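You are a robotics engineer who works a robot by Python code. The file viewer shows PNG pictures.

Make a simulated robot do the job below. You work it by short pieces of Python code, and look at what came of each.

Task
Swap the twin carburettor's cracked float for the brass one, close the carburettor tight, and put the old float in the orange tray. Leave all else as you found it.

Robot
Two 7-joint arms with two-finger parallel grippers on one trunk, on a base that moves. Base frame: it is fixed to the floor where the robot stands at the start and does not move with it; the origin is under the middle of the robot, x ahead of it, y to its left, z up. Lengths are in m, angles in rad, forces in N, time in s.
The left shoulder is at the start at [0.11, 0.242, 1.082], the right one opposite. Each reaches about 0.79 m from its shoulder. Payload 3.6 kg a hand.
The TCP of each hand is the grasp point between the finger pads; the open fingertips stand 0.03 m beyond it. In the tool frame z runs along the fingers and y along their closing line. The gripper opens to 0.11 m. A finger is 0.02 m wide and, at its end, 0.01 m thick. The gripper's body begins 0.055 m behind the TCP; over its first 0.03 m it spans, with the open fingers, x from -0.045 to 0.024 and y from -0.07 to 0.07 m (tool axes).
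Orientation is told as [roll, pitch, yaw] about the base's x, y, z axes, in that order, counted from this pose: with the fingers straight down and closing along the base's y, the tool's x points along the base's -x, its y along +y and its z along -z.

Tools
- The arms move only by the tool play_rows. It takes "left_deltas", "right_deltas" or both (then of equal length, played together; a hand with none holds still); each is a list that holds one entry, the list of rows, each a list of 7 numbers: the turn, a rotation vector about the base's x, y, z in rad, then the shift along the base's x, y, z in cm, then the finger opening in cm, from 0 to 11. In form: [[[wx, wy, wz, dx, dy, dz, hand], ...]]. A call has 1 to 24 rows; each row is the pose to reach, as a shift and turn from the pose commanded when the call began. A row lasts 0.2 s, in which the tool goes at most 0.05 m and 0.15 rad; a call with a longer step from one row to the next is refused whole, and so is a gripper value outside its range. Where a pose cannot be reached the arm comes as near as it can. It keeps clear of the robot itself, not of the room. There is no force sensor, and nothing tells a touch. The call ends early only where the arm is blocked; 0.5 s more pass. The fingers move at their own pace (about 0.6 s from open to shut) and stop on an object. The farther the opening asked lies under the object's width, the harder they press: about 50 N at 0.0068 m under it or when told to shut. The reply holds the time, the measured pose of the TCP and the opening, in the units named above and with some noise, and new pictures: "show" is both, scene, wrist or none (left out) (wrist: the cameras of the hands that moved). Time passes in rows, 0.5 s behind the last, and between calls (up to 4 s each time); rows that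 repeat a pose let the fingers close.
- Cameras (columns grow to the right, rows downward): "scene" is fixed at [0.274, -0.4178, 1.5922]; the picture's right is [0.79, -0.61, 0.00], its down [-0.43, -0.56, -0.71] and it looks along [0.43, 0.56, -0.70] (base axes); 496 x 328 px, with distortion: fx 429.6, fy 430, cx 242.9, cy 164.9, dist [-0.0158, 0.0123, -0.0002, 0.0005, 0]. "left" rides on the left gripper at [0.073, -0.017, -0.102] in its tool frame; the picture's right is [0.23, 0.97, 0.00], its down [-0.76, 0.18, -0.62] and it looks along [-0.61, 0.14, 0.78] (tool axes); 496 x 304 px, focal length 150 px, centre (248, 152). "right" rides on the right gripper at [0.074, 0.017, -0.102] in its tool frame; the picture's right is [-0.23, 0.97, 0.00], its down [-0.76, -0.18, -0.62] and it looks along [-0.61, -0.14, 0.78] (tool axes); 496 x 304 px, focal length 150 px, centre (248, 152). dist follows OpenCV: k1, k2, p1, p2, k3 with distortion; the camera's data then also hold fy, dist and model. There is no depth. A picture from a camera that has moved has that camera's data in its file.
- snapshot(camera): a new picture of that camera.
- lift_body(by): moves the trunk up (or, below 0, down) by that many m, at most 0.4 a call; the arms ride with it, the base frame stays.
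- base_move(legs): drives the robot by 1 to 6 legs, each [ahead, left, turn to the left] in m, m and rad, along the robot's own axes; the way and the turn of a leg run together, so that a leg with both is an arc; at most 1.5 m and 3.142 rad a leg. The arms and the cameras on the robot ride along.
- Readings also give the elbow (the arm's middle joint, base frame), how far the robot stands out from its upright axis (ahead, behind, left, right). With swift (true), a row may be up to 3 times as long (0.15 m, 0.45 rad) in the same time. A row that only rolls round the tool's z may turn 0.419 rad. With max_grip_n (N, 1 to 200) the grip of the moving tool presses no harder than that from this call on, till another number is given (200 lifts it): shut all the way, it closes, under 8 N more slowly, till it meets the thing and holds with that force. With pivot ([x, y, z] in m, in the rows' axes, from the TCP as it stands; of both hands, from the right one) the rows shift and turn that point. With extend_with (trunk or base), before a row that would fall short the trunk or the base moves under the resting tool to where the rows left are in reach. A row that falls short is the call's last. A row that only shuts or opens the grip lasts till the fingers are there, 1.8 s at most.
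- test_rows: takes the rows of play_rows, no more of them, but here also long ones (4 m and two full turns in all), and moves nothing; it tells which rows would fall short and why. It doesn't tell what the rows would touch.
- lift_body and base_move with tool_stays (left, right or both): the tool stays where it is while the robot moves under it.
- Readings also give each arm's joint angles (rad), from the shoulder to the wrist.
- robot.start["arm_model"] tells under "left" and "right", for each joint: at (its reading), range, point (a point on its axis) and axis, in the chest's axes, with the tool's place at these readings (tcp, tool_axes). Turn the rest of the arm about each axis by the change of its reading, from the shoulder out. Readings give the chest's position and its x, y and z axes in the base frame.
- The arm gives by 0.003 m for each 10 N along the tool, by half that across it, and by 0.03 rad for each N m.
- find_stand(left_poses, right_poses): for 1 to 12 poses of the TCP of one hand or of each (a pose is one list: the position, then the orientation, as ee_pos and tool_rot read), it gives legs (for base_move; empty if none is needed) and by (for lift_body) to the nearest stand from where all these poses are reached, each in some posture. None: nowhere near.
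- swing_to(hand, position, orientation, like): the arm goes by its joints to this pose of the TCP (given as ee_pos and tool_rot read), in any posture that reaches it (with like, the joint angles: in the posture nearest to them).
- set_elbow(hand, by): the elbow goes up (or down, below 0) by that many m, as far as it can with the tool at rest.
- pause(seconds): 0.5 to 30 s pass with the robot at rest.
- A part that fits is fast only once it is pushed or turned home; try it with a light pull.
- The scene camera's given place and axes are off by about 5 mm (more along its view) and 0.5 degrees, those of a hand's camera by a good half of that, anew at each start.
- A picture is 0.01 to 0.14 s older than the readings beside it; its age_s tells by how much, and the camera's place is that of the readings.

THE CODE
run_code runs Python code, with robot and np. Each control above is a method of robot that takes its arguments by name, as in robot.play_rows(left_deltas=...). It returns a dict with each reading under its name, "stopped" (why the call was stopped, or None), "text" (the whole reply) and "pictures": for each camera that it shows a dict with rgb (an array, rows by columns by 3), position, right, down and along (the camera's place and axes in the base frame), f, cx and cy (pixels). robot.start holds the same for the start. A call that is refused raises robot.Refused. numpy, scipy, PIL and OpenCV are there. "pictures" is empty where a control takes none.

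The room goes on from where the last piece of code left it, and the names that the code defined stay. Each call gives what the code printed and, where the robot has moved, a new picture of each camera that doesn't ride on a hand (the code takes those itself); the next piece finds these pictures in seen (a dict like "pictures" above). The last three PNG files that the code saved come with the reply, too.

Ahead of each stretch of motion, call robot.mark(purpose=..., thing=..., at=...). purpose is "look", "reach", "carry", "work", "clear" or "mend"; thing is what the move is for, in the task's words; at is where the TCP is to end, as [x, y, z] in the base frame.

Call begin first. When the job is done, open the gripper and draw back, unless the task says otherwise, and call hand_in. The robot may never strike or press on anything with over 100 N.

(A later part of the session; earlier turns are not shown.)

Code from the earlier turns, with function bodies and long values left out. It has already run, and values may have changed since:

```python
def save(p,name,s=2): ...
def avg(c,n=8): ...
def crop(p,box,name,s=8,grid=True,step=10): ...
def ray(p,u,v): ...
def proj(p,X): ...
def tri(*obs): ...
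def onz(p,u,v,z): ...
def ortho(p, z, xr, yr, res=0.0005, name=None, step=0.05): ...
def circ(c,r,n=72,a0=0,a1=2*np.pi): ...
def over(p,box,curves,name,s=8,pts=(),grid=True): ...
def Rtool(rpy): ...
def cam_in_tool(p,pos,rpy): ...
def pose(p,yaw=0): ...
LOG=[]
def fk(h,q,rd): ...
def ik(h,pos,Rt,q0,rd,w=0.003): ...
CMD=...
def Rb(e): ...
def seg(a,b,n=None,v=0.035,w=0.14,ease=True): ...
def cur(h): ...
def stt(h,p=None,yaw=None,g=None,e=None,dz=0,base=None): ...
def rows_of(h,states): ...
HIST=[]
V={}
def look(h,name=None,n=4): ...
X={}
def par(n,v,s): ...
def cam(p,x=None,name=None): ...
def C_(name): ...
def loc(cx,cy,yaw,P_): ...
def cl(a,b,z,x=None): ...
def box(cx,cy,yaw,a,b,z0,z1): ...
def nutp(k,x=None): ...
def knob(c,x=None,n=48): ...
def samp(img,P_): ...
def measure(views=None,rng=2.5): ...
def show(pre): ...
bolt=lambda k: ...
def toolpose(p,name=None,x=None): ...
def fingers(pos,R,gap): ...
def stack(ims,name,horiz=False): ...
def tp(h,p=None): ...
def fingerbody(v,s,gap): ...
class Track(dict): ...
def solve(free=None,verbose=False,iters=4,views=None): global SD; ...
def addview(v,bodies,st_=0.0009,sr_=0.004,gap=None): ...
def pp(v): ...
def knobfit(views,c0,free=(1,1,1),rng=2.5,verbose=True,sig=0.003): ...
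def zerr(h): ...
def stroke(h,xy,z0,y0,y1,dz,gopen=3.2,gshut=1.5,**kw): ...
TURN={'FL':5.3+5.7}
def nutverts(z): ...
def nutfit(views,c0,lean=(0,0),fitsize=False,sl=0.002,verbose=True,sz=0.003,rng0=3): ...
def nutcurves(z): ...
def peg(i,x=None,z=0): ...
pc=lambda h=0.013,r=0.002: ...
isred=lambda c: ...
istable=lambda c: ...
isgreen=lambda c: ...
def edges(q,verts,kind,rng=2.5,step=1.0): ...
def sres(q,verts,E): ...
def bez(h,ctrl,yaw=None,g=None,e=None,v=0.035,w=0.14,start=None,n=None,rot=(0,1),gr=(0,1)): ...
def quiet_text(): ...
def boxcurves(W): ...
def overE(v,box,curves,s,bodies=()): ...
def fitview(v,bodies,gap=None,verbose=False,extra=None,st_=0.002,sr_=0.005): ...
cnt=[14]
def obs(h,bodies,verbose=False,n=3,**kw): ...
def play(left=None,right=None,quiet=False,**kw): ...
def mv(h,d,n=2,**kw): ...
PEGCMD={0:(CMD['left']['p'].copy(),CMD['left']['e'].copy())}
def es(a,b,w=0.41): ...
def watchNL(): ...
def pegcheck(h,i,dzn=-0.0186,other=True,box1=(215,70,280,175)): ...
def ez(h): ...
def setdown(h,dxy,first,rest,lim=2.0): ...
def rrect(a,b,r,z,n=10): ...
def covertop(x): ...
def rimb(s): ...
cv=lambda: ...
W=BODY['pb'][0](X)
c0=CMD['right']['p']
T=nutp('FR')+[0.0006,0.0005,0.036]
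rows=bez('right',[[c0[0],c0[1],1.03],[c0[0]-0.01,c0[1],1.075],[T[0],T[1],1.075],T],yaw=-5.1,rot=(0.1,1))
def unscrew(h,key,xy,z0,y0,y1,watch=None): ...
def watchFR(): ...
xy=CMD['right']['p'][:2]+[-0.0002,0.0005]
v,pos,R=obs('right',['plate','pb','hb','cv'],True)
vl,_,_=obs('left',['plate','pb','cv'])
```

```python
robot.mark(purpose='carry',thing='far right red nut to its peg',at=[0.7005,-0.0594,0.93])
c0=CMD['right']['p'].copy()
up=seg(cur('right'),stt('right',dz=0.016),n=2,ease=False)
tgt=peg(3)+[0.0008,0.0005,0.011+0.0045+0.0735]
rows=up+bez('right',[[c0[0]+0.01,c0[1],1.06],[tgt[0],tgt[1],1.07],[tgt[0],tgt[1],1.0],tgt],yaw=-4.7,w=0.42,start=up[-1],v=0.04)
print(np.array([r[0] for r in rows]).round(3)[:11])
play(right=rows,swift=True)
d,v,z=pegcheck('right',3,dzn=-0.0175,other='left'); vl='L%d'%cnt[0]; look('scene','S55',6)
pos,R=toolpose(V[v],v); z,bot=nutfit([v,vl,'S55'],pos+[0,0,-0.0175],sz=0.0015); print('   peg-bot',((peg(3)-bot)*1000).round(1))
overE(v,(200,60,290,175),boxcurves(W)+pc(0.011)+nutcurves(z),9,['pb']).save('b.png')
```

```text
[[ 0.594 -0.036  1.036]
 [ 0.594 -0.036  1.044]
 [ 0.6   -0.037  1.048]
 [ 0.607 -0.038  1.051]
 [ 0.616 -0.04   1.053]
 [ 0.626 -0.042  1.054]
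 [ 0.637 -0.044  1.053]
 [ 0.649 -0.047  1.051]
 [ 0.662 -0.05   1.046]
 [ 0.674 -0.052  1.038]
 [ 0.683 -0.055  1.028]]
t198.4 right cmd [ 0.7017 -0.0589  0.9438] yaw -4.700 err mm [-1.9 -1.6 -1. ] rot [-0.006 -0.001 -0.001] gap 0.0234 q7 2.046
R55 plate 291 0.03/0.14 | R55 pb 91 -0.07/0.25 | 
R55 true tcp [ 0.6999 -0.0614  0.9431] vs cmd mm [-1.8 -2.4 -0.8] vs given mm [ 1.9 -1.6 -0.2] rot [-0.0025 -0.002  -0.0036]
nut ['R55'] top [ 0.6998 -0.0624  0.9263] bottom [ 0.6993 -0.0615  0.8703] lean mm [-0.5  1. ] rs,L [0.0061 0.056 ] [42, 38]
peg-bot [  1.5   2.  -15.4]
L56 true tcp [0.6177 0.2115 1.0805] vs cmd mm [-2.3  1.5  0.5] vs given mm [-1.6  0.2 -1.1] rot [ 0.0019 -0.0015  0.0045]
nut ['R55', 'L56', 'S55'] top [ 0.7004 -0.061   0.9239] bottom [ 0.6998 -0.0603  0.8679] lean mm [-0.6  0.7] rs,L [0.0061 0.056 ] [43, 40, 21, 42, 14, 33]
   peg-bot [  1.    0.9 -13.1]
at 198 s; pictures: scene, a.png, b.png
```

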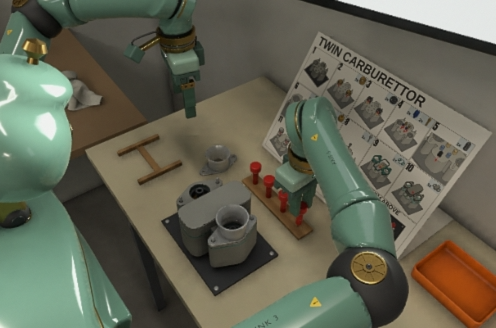

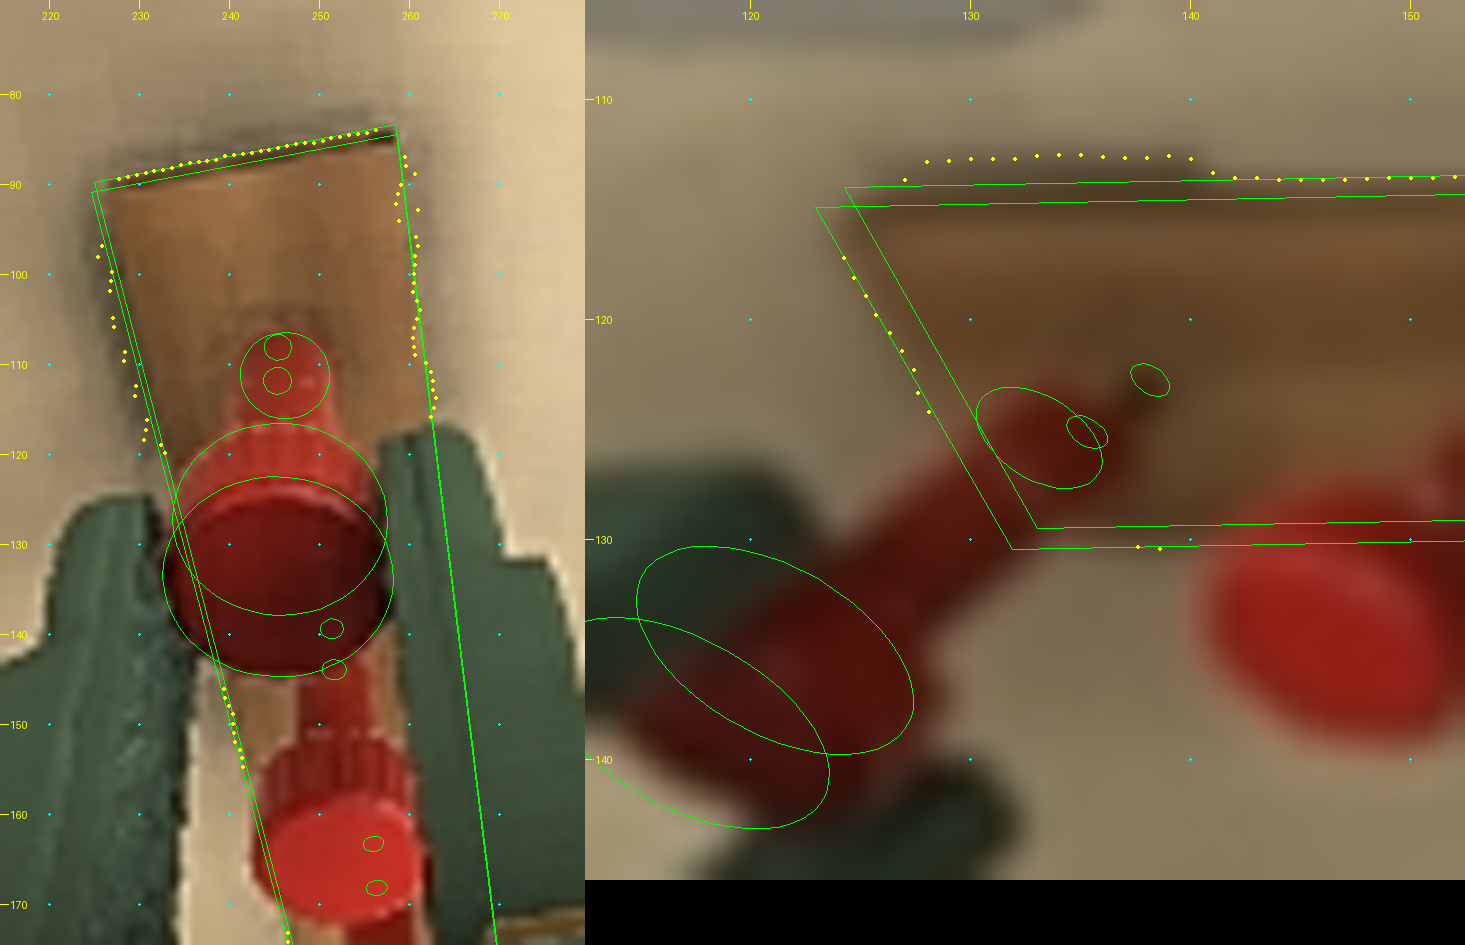

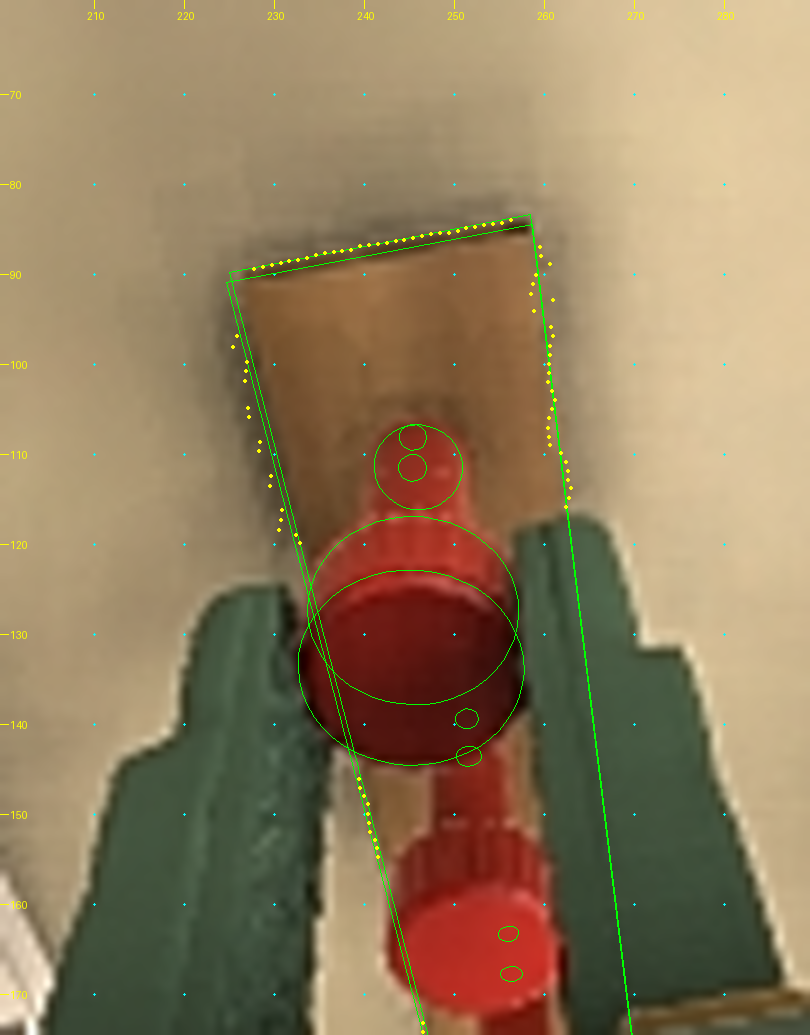

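```python
def setdown(h,dxy,first,rest,lim=2.0):
    e0=ez(h)
    a=stt(h,CMD[h]['p']+[dxy[0],dxy[1],0]); b=stt(h,dz=-first,base=a)
    play(**{h:[a]+seg(a,b,n=3)}); e1=ez(h); print('ez',round(e0,1),round(e1,1))
    if e1-e0>lim: print('HELD UP'); return False
    if rest: mv(h,[0,0,-rest]); print('ez',round(ez(h),1))
    return True
ok=setdown('right',(0.0007,0.0012),0.007,0.0062,lim=2.6)
d,v,z=pegcheck('right',3,dzn=-0.0185,other='left')
```

```text
t199.6 right cmd [ 0.7024 -0.0577  0.9368] yaw -4.700 err mm [-1.3 -1.3 -0.4] rot [-0.009  0.005  0.003] gap 0.0234 q7 2.037
ez -0.8 0.2
t200.3 right cmd [ 0.7024 -0.0577  0.9306] yaw -4.700 err mm [-1.6 -1.5 -0.1] rot [-0.007  0.005  0.003] gap 0.0234 q7 2.046
ez 0.5
R57 plate 301 0.06/0.13 | R57 pb 95 -0.09/0.26 | 
R57 true tcp [ 0.701  -0.0601  0.932 ] vs cmd mm [-1.4 -2.4  1.4] vs given mm [ 2.2 -2.   0.2] rot [-0.0039  0.0016 -0.0003]
nut ['R57'] top [ 0.701  -0.0611  0.9147] bottom [ 0.7002 -0.0603  0.8587] lean mm [-0.9  0.8] rs,L [0.0061 0.056 ] [44, 39]
peg-bot [ 0.7  0.8 -3.9]
L58 true tcp [0.6173 0.2115 1.081 ] vs cmd mm [-2.7  1.5  1. ] vs given mm [-1.6  0.2 -0.9] rot [ 0.0017 -0.0022  0.0032]
at 200 s; pictures: scene, a.png
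```

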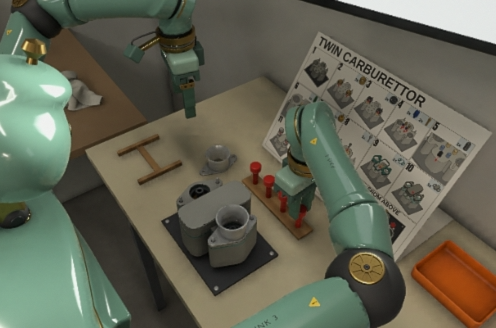

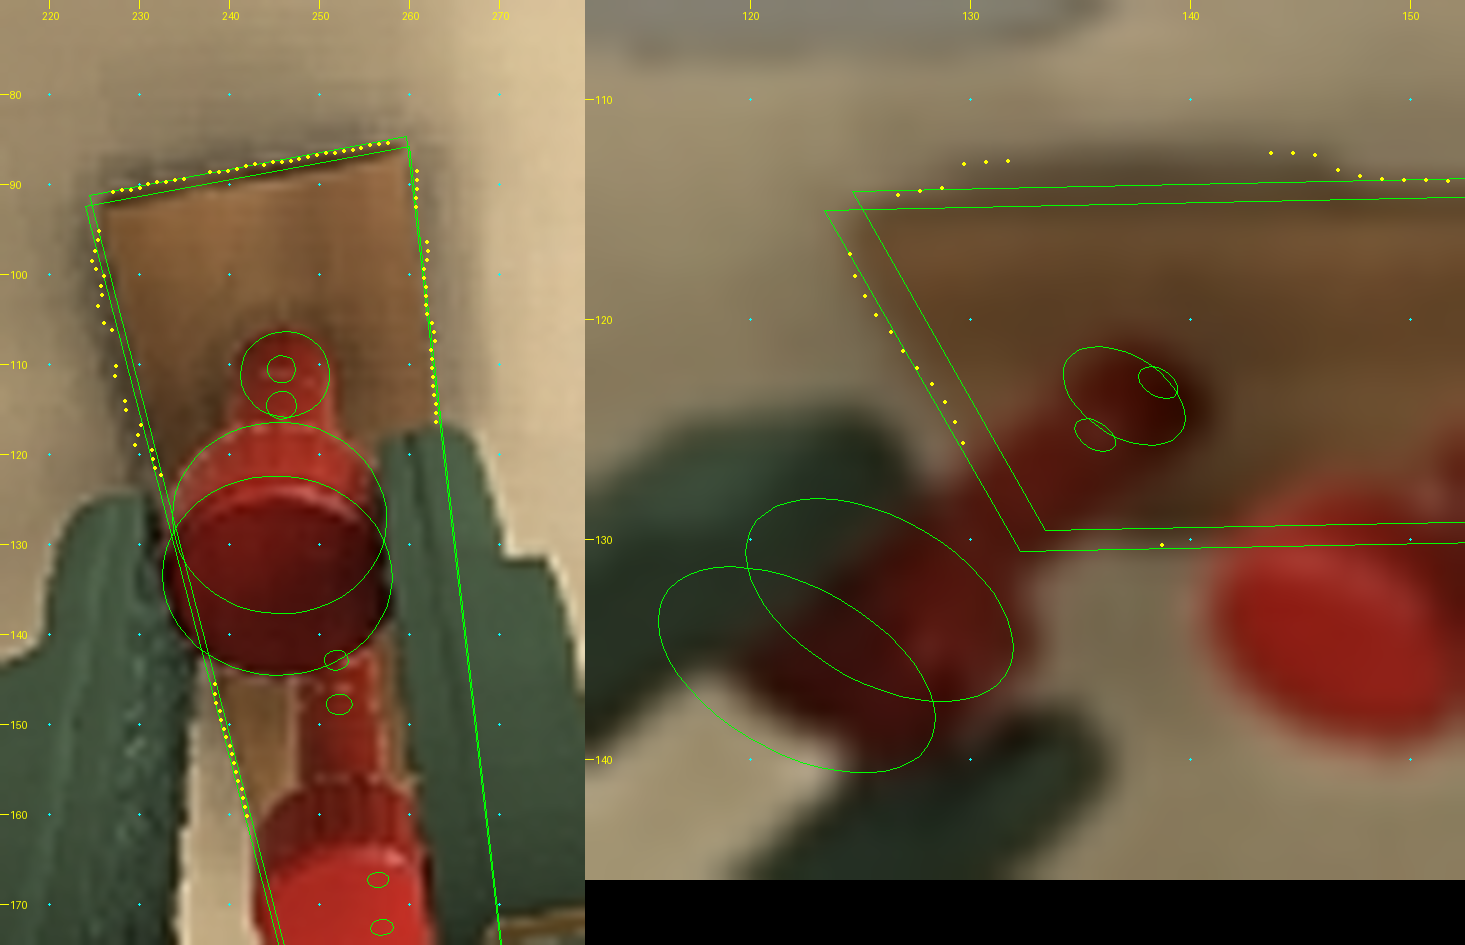

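```python
PEGCMD[3]=(CMD['right']['p'].copy(),CMD['right']['e'].copy())
robot.mark(purpose='clear',thing='far right red nut',at=[0.702,-0.058,0.96])
a=stt('right',dz=-0.0006); play(right=[a,stt('right',g=3.6,base=a)],quiet=True)
TRc=cl(0,-X['nb'],0.981); YTR=-3*np.pi/2+X['yaw']
robot.mark(purpose='reach',thing='right trumpet',at=[TRc[0],TRc[1],1.0])
c0=CMD['right']['p']; T=TRc+[0.0005,0.001,0.037]
play(right=bez('right',[[c0[0],c0[1],1.02],[c0[0]-0.01,c0[1],1.07],[T[0],T[1],1.07],T],yaw=YTR,g=7.4,gr=(0.3,0.9)))
v,pos,R=obs('right',['plate','pb','cv'],True); print('trumpet - tcp',((TRc-pos)*1000).round(1))
X['tr_z']=0.9815; X['tr_r']=0.029
overE(v,(170,30,330,180),cv()+fingers(pos,R,0.074),9,['plate','cv']).save('a.png')
```

```text
t203.7 right cmd [ 0.5519 -0.034   1.018 ] yaw -4.761 err mm [-1.8 -1.7 -1.6] rot [-0.004 -0.002  0.002] gap 0.0742 q7 2.517
R59 plate 165 0.02/0.10 | R59 pb 117 -0.15/0.15 | R59 cv 138 0.03/0.24 | 
R59 true tcp [ 0.5515 -0.035   1.0171] vs cmd mm [-0.4 -0.9 -0.9] vs given mm [ 1.3 -0.  -1. ] rot [-0.0046 -0.003  -0.0006]
trumpet - tcp [ -0.1  -0.1 -36.1]
at 204 s; pictures: scene, a.png
```

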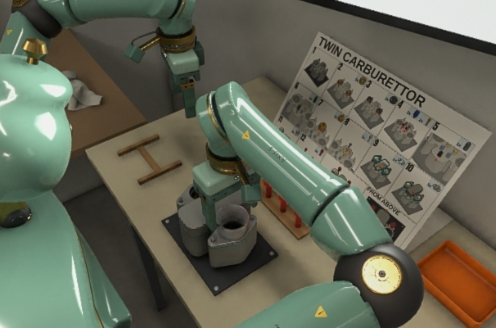

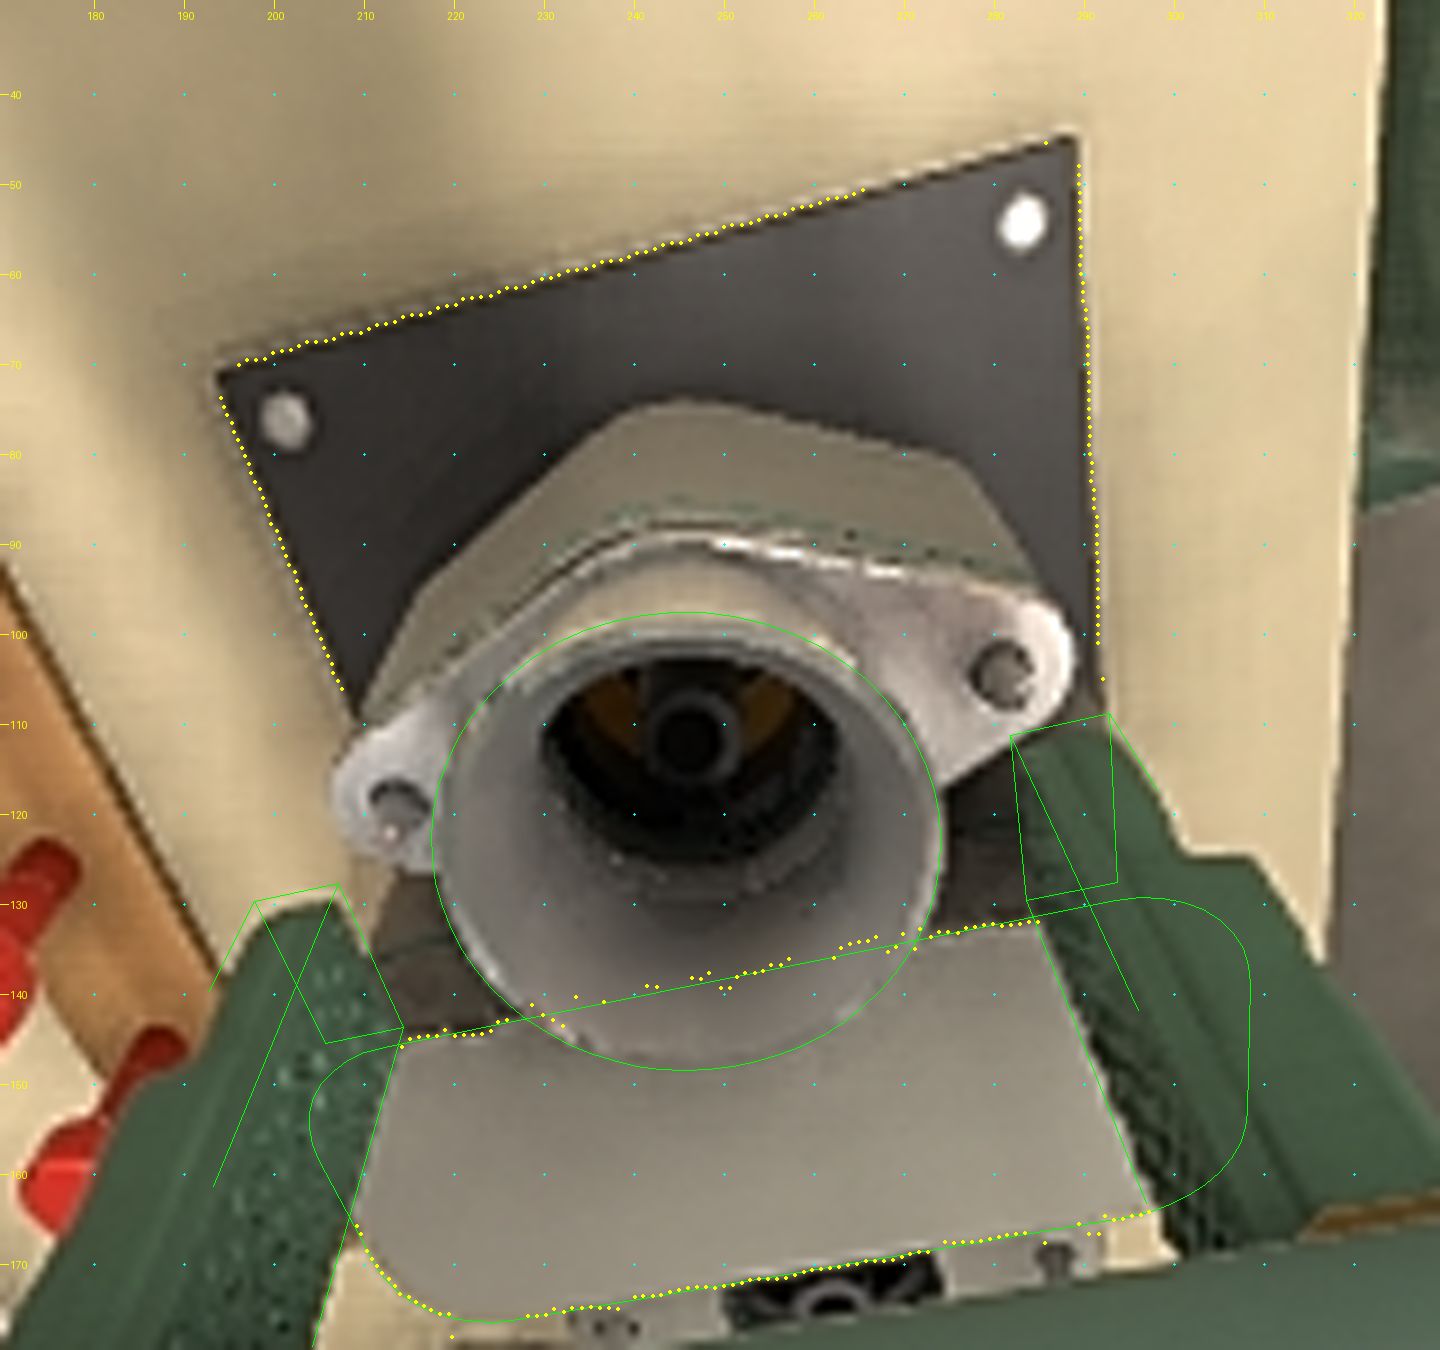

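```python
a=stt('right',CMD['right']['p']+[-0.0003,0,-0.0162],g=6.9); b=stt('right',g=4.5,base=a)
play(right=seg(cur('right'),a,n=3),quiet=True); play(right=[b],max_grip_n=25)
v,pos,R=obs('right',['plate','pb','cv'],True); TRg=dict(v=v,cmd=cur('right'),pos=pos,R=R)
im1=overE(v,(180,70,320,160),[],10)
robot.mark(purpose='carry',thing='right trumpet to the bench',at=[0.66,-0.17,0.91])
up=seg(cur('right'),stt('right',dz=0.026),n=4)
T=np.array([0.66,-0.17,0.9125])
play(right=up+bez('right',[[0.58,-0.14,1.04],[T[0],T[1],1.0],T],start=up[-1])); print(ez('right'))
v,pos,R=obs('right',['plate','pb','hb'],True)
print('flange bottom above bench mm',(pos[2]-(TRg['pos'][2]-0.9425)-X['zt'])*1000)
stack([im1,overE(v,(180,70,320,160),[],10)],'a.png'); save(V[v],'b.png',2)
```

```text
t206.5 right cmd [ 0.5516 -0.034   1.0018] yaw -4.761 err mm [-0.9 -1.4  0.8] rot [-0.002  0.003  0.002] gap 0.0579 q7 2.539
R60 plate 192 0.01/0.08 | R60 pb 133 -0.13/0.14 | R60 cv 62 0.03/0.41 | 
R60 true tcp [ 0.5503 -0.0341  1.0014] vs cmd mm [-1.4 -0.1 -0.4] vs given mm [ 1.9 -0.9 -1.3] rot [-0.0065  0.0016  0.0004]
t209.6 right cmd [ 0.66   -0.17    0.9125] yaw -4.761 err mm [-1.5 -1.5 -1.5] rot [-0.002  0.004  0.002] gap 0.0579 q7 2.112
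-0.7977348807568507
R61 plate 126 0.01/0.09 | R61 pb 32 -0.08/0.12 | 
R61 true tcp [ 0.6591 -0.1727  0.912 ] vs cmd mm [-0.9 -2.7 -0.5] vs given mm [ 0.8 -1.1 -0.4] rot [-0.0024  0.0034 -0.0026]
flange bottom above bench mm 3.041898466055404
at 210 s; pictures: scene, a.png, b.png
```

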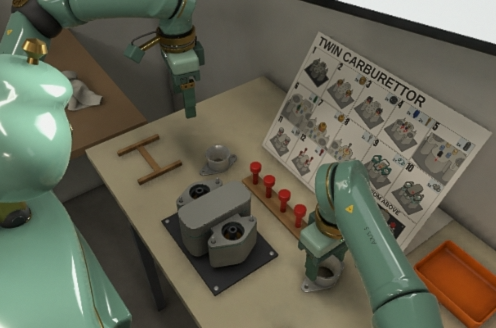

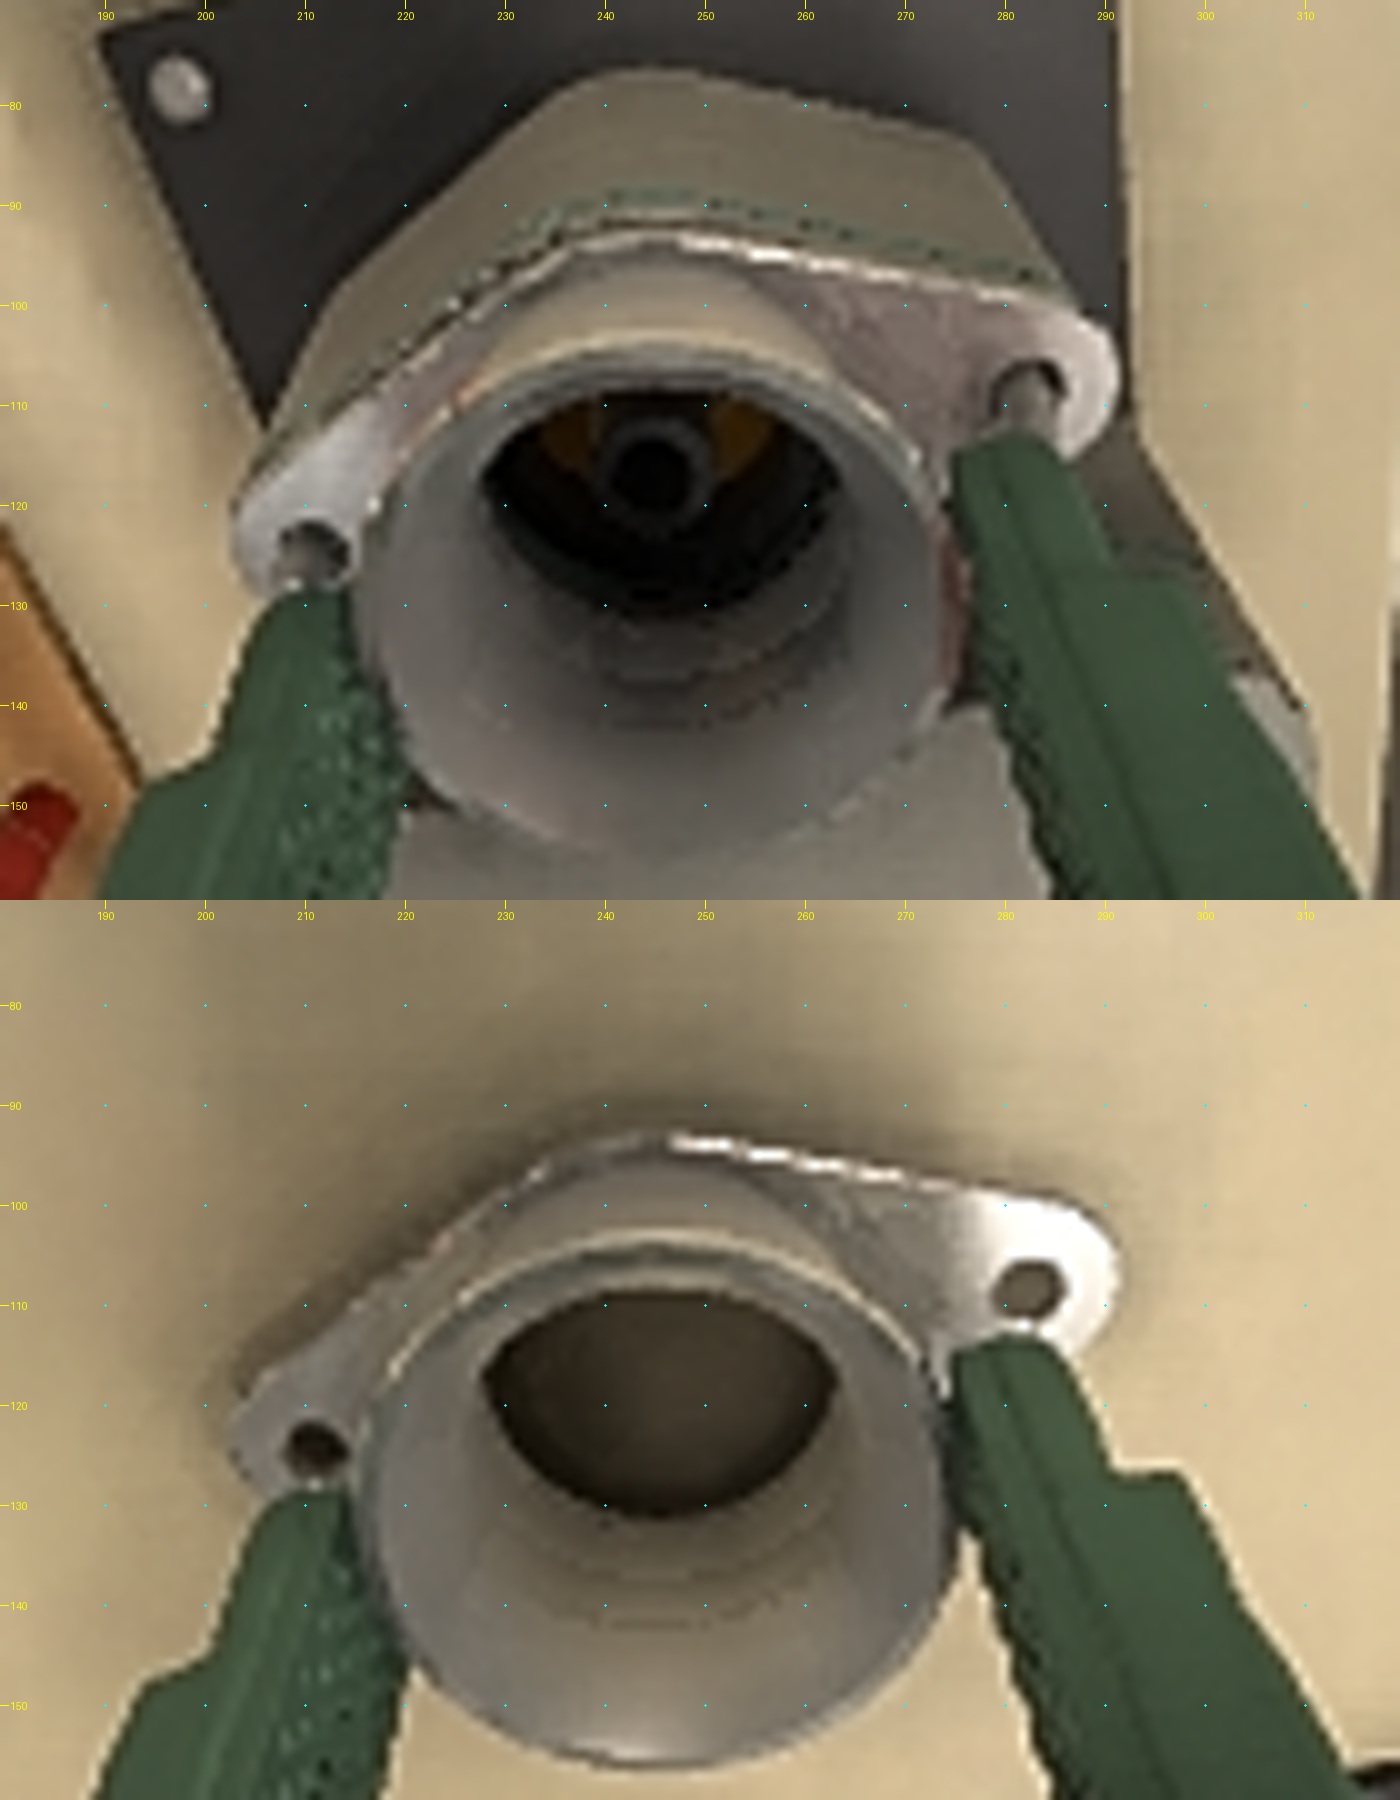

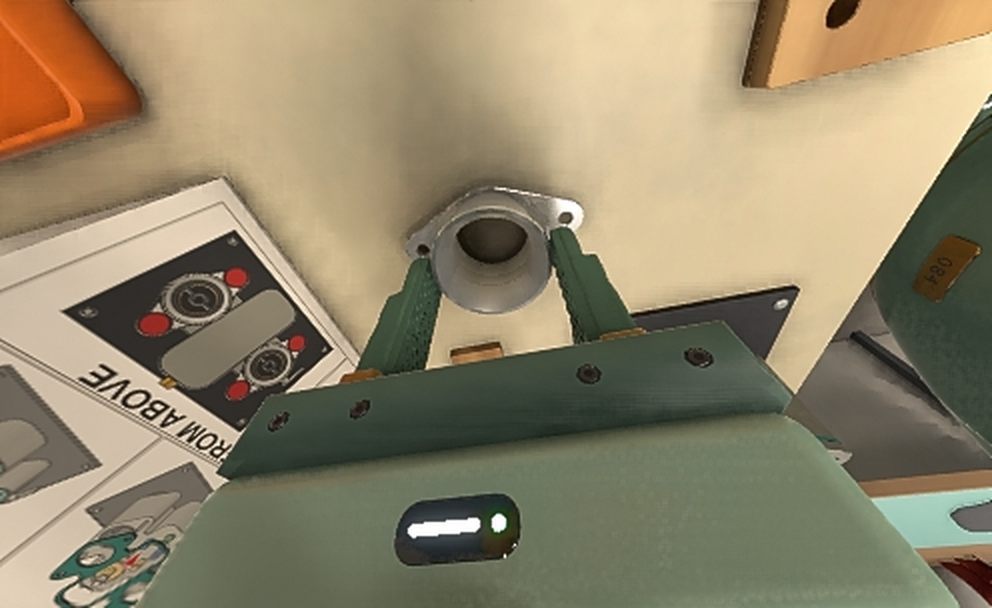

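```python
mv('right',[0,0,-0.0038]); print(ez('right')); TRd=dict(cmd=cur('right'))
robot.mark(purpose='clear',thing='right trumpet',at=[0.57,-0.19,1.07])
play(right=[stt('right',g=7.4)],quiet=True,max_grip_n=200)
CVc=cl(0,0,0.962)
robot.mark(purpose='reach',thing='carburettor cover',at=[CVc[0],CVc[1],0.977])
Rr=bez('right',[[0.66,-0.17,1.0],[0.57,-0.19,1.07]],yaw=0.25,g=4.0,n=18,rot=(0.12,1),gr=(0.3,0.8))
T=CVc+[0.0012,-0.0015,0.04]
Lr=bez('left',[[0.57,0.05,1.08],[T[0],T[1],1.06],T],yaw=X['yaw'],g=7.8,n=18)
play(left=Lr,right=Rr,swift=True)
v,pos,R=obs('left',['plate','pb','cv'],True); vr,_,_=obs('right',['plate','pb','hb','cv'],True)
print('cover - tcp',((CVc-pos)*1000).round(1))
overE(v,(150,10,350,180),cv()[:1]+fingers(pos,R,0.078),7,['plate','cv']).save('a.png'); save(V[vr],'b.png',3)
```

```text
t210.5 right cmd [ 0.66   -0.17    0.9087] yaw -4.761 err mm [-1.8 -2.1  0.5] rot [-0.002  0.004  0.002] gap 0.0579 q7 2.115
0.9324398281611579
t215.1 left cmd [0.5554 0.021  1.002 ] yaw -0.049 err mm [-0.6  0.6  1. ] rot [ 0.004  0.001 -0.   ] gap 0.0775 q7 2.009
t215.1 right cmd [ 0.57 -0.19  1.07] yaw 0.250 err mm [-0.8 -0.2  0.3] rot [-0.001  0.002  0.002] gap 0.0398 q7 -2.89
L62 plate 236 0.02/0.09 | L62 pb 68 -0.06/0.08 | L62 cv 331 -0.00/0.30 | 
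L62 true tcp [0.5531 0.0231 1.0027] vs cmd mm [-2.3  2.1  0.7] vs given mm [-0.8  0.6  0. ] rot [ 0.0035 -0.0013 -0.001 ]
R63 plate 180 -0.03/0.15 | R63 pb 92 -0.02/0.12 | R63 hb 185 -0.06/0.28 | R63 cv 254 0.11/0.26 | 
R63 true tcp [ 0.5704 -0.1893  1.0719] vs cmd mm [0.4 0.7 1.9] vs given mm [ 2.1  2.6 -0.2] rot [ 0.0005 -0.0009  0.0107]
cover - tcp [  1.1  -0.6 -40.7]
at 215 s; pictures: scene, a.png, b.png
```

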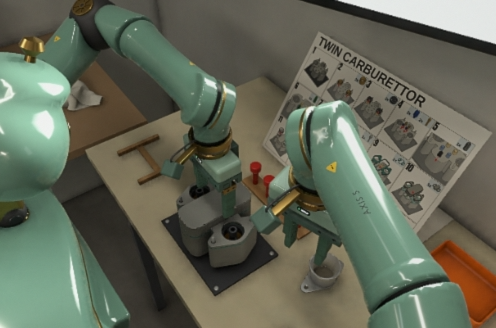

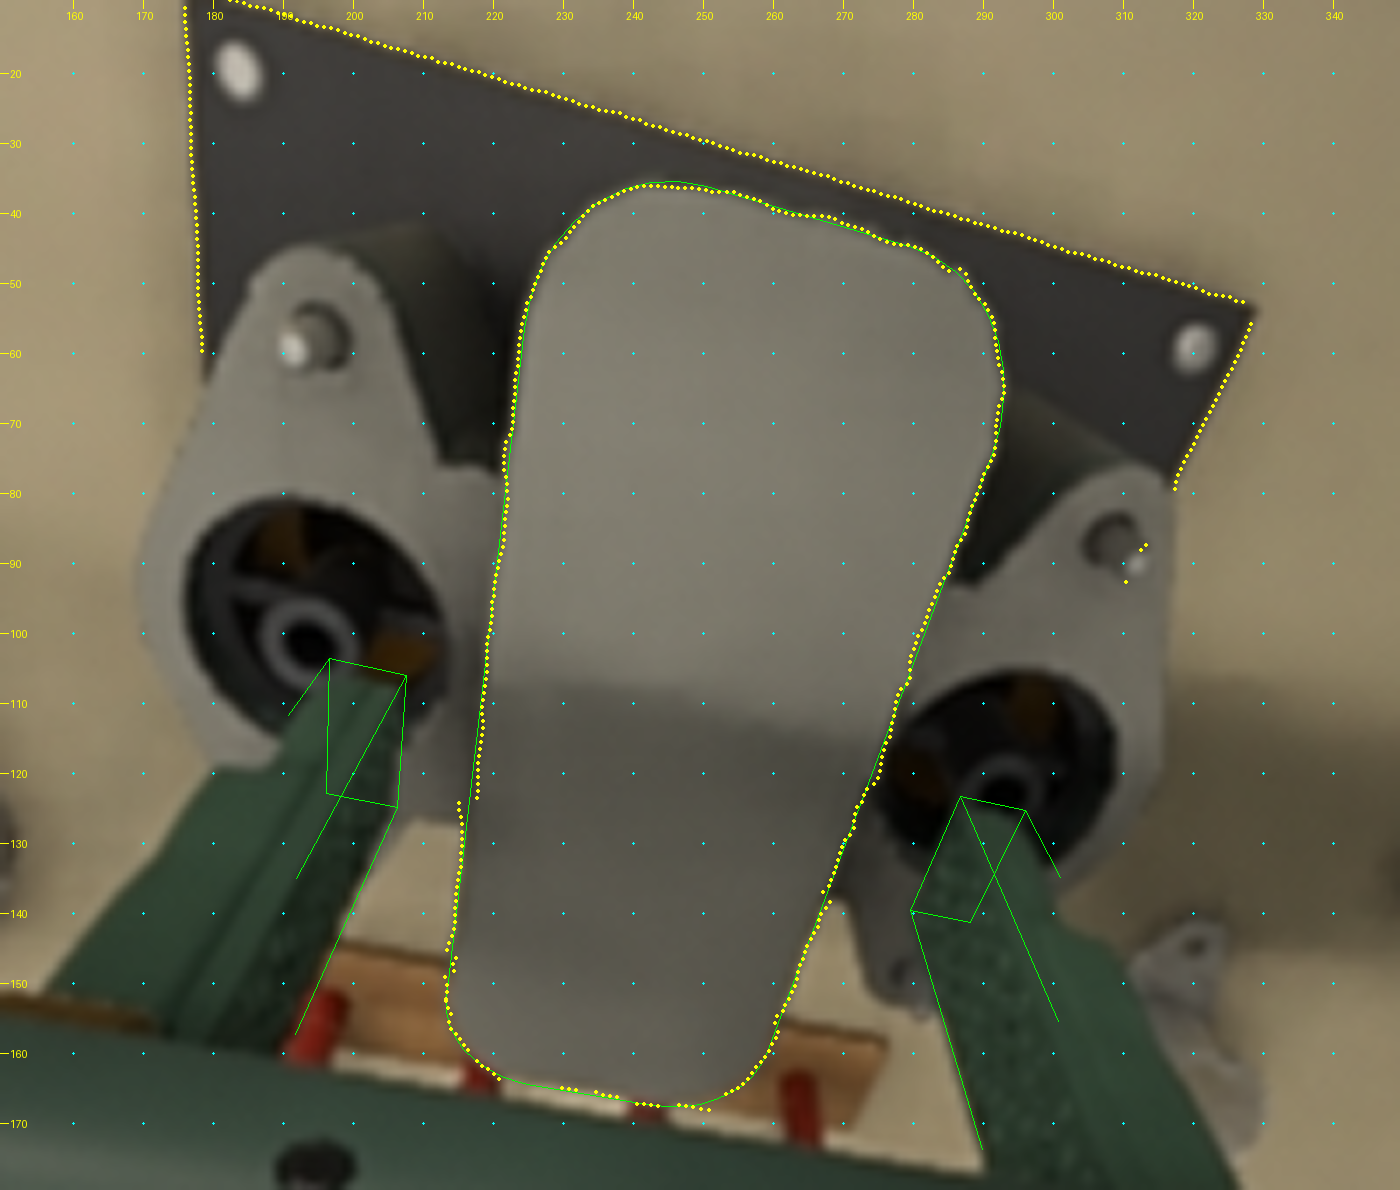

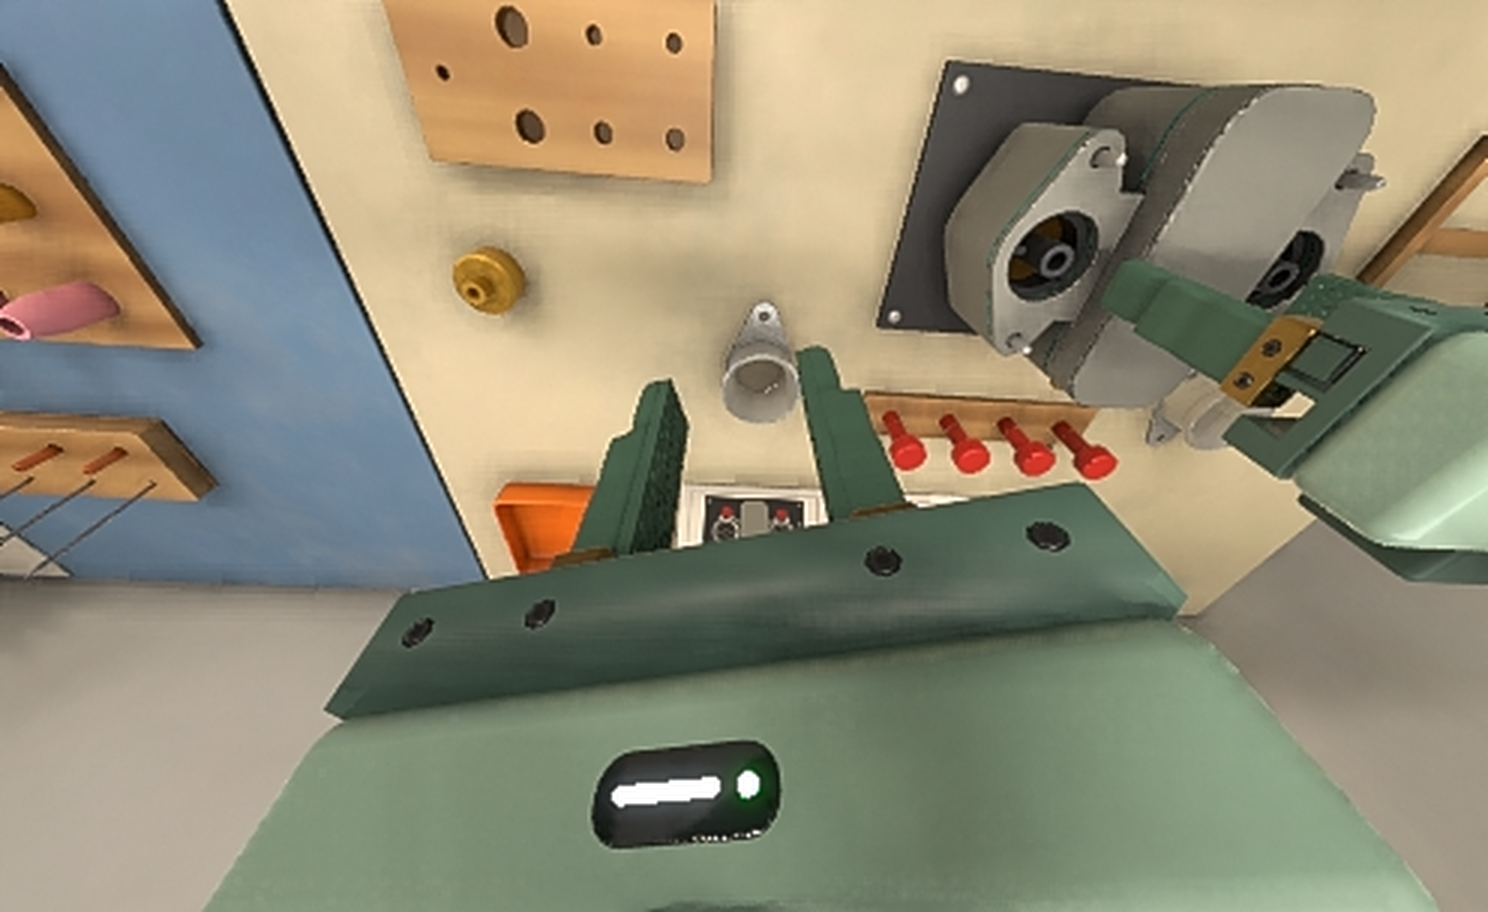

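```python
print('stud tips',tri((C_('L62'),191.3,59.2),(C_('R63'),373.5,53)),tri((C_('L62'),311.7,90),(C_('R63'),459,60.5)),nutp('NR'),nutp('NL'))
a=stt('left',CMD['left']['p']+[0.0008,-0.0005,-0.0255],g=7.2); b=stt('left',g=4.8,base=a)
play(left=seg(cur('left'),a,n=4),quiet=True); play(left=[b])
v,pos,R=obs('left',['plate','pb','cv'],True); CVg=dict(v=v,cmd=cur('left'),pos=pos,R=R)
robot.mark(purpose='carry',thing='carburettor cover to its wooden rest',at=[0.56,0.31,0.91])
mv('left',[0,0,0.04],n=6)
v,pos,R=obs('left',['plate','pb'],True); vr,_,_=obs('right',['plate','pb','hb'],True); look('scene','S66',6)
stack([overE(CVg['v'],(140,10,360,180),[],4),overE(v,(140,10,360,180),[],4)],'a.png',True); crop(V[vr],(290,0,496,160),'b.png',7); crop(V['S66'],(150,150,300,300),'c.png',7);
```

```text
stud tips (array([ 0.5093, -0.0333,  0.9549]), array([-0. ,  0.4, -0.1, -0.5])) (array([0.5146, 0.0817, 0.9543]), array([-0.,  0., -0., -0.])) [ 0.50960643 -0.0330119   1.00168119] [0.51520152 0.08215212 1.00168119]
t217.1 left cmd [0.5562 0.0205 0.9765] yaw -0.049 err mm [-1.2  0.3  0.5] rot [ 0.004 -0.     0.002] gap 0.0595 q7 2.018
L64 plate 256 0.07/0.13 | L64 pb 21 -0.16/0.17 | L64 cv 264 -0.12/0.32 | 
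L64 true tcp [0.553  0.0231 0.9767] vs cmd mm [-3.2  2.5  0.2] vs given mm [-1.5  2.2 -0.9] rot [-0.0038 -0.0057 -0.001 ]
t218.8 left cmd [0.5562 0.0205 1.0165] yaw -0.049 err mm [-0.6 -0.6  0.8] rot [0.002 0.002 0.004] gap 0.0595 q7 1.998
L65 plate 217 0.03/0.12 | L65 pb 14 -0.09/0.09 | 
L65 true tcp [0.5545 0.0208 1.0178] vs cmd mm [-1.7  0.2  1.3] vs given mm [-1.3  0.8 -0. ] rot [ 0.0035 -0.      0.0012]
R66 plate 194 -0.02/0.15 | R66 pb 89 -0.04/0.14 | R66 hb 194 -0.11/0.29 | 
R66 true tcp [ 0.5701 -0.1899  1.071 ] vs cmd mm [0.1 0.1 1. ] vs given mm [ 1.9  0.5 -0.6] rot [ 0.0013 -0.0006  0.0068]
at 219 s; pictures: scene, a.png, b.png, c.png
```

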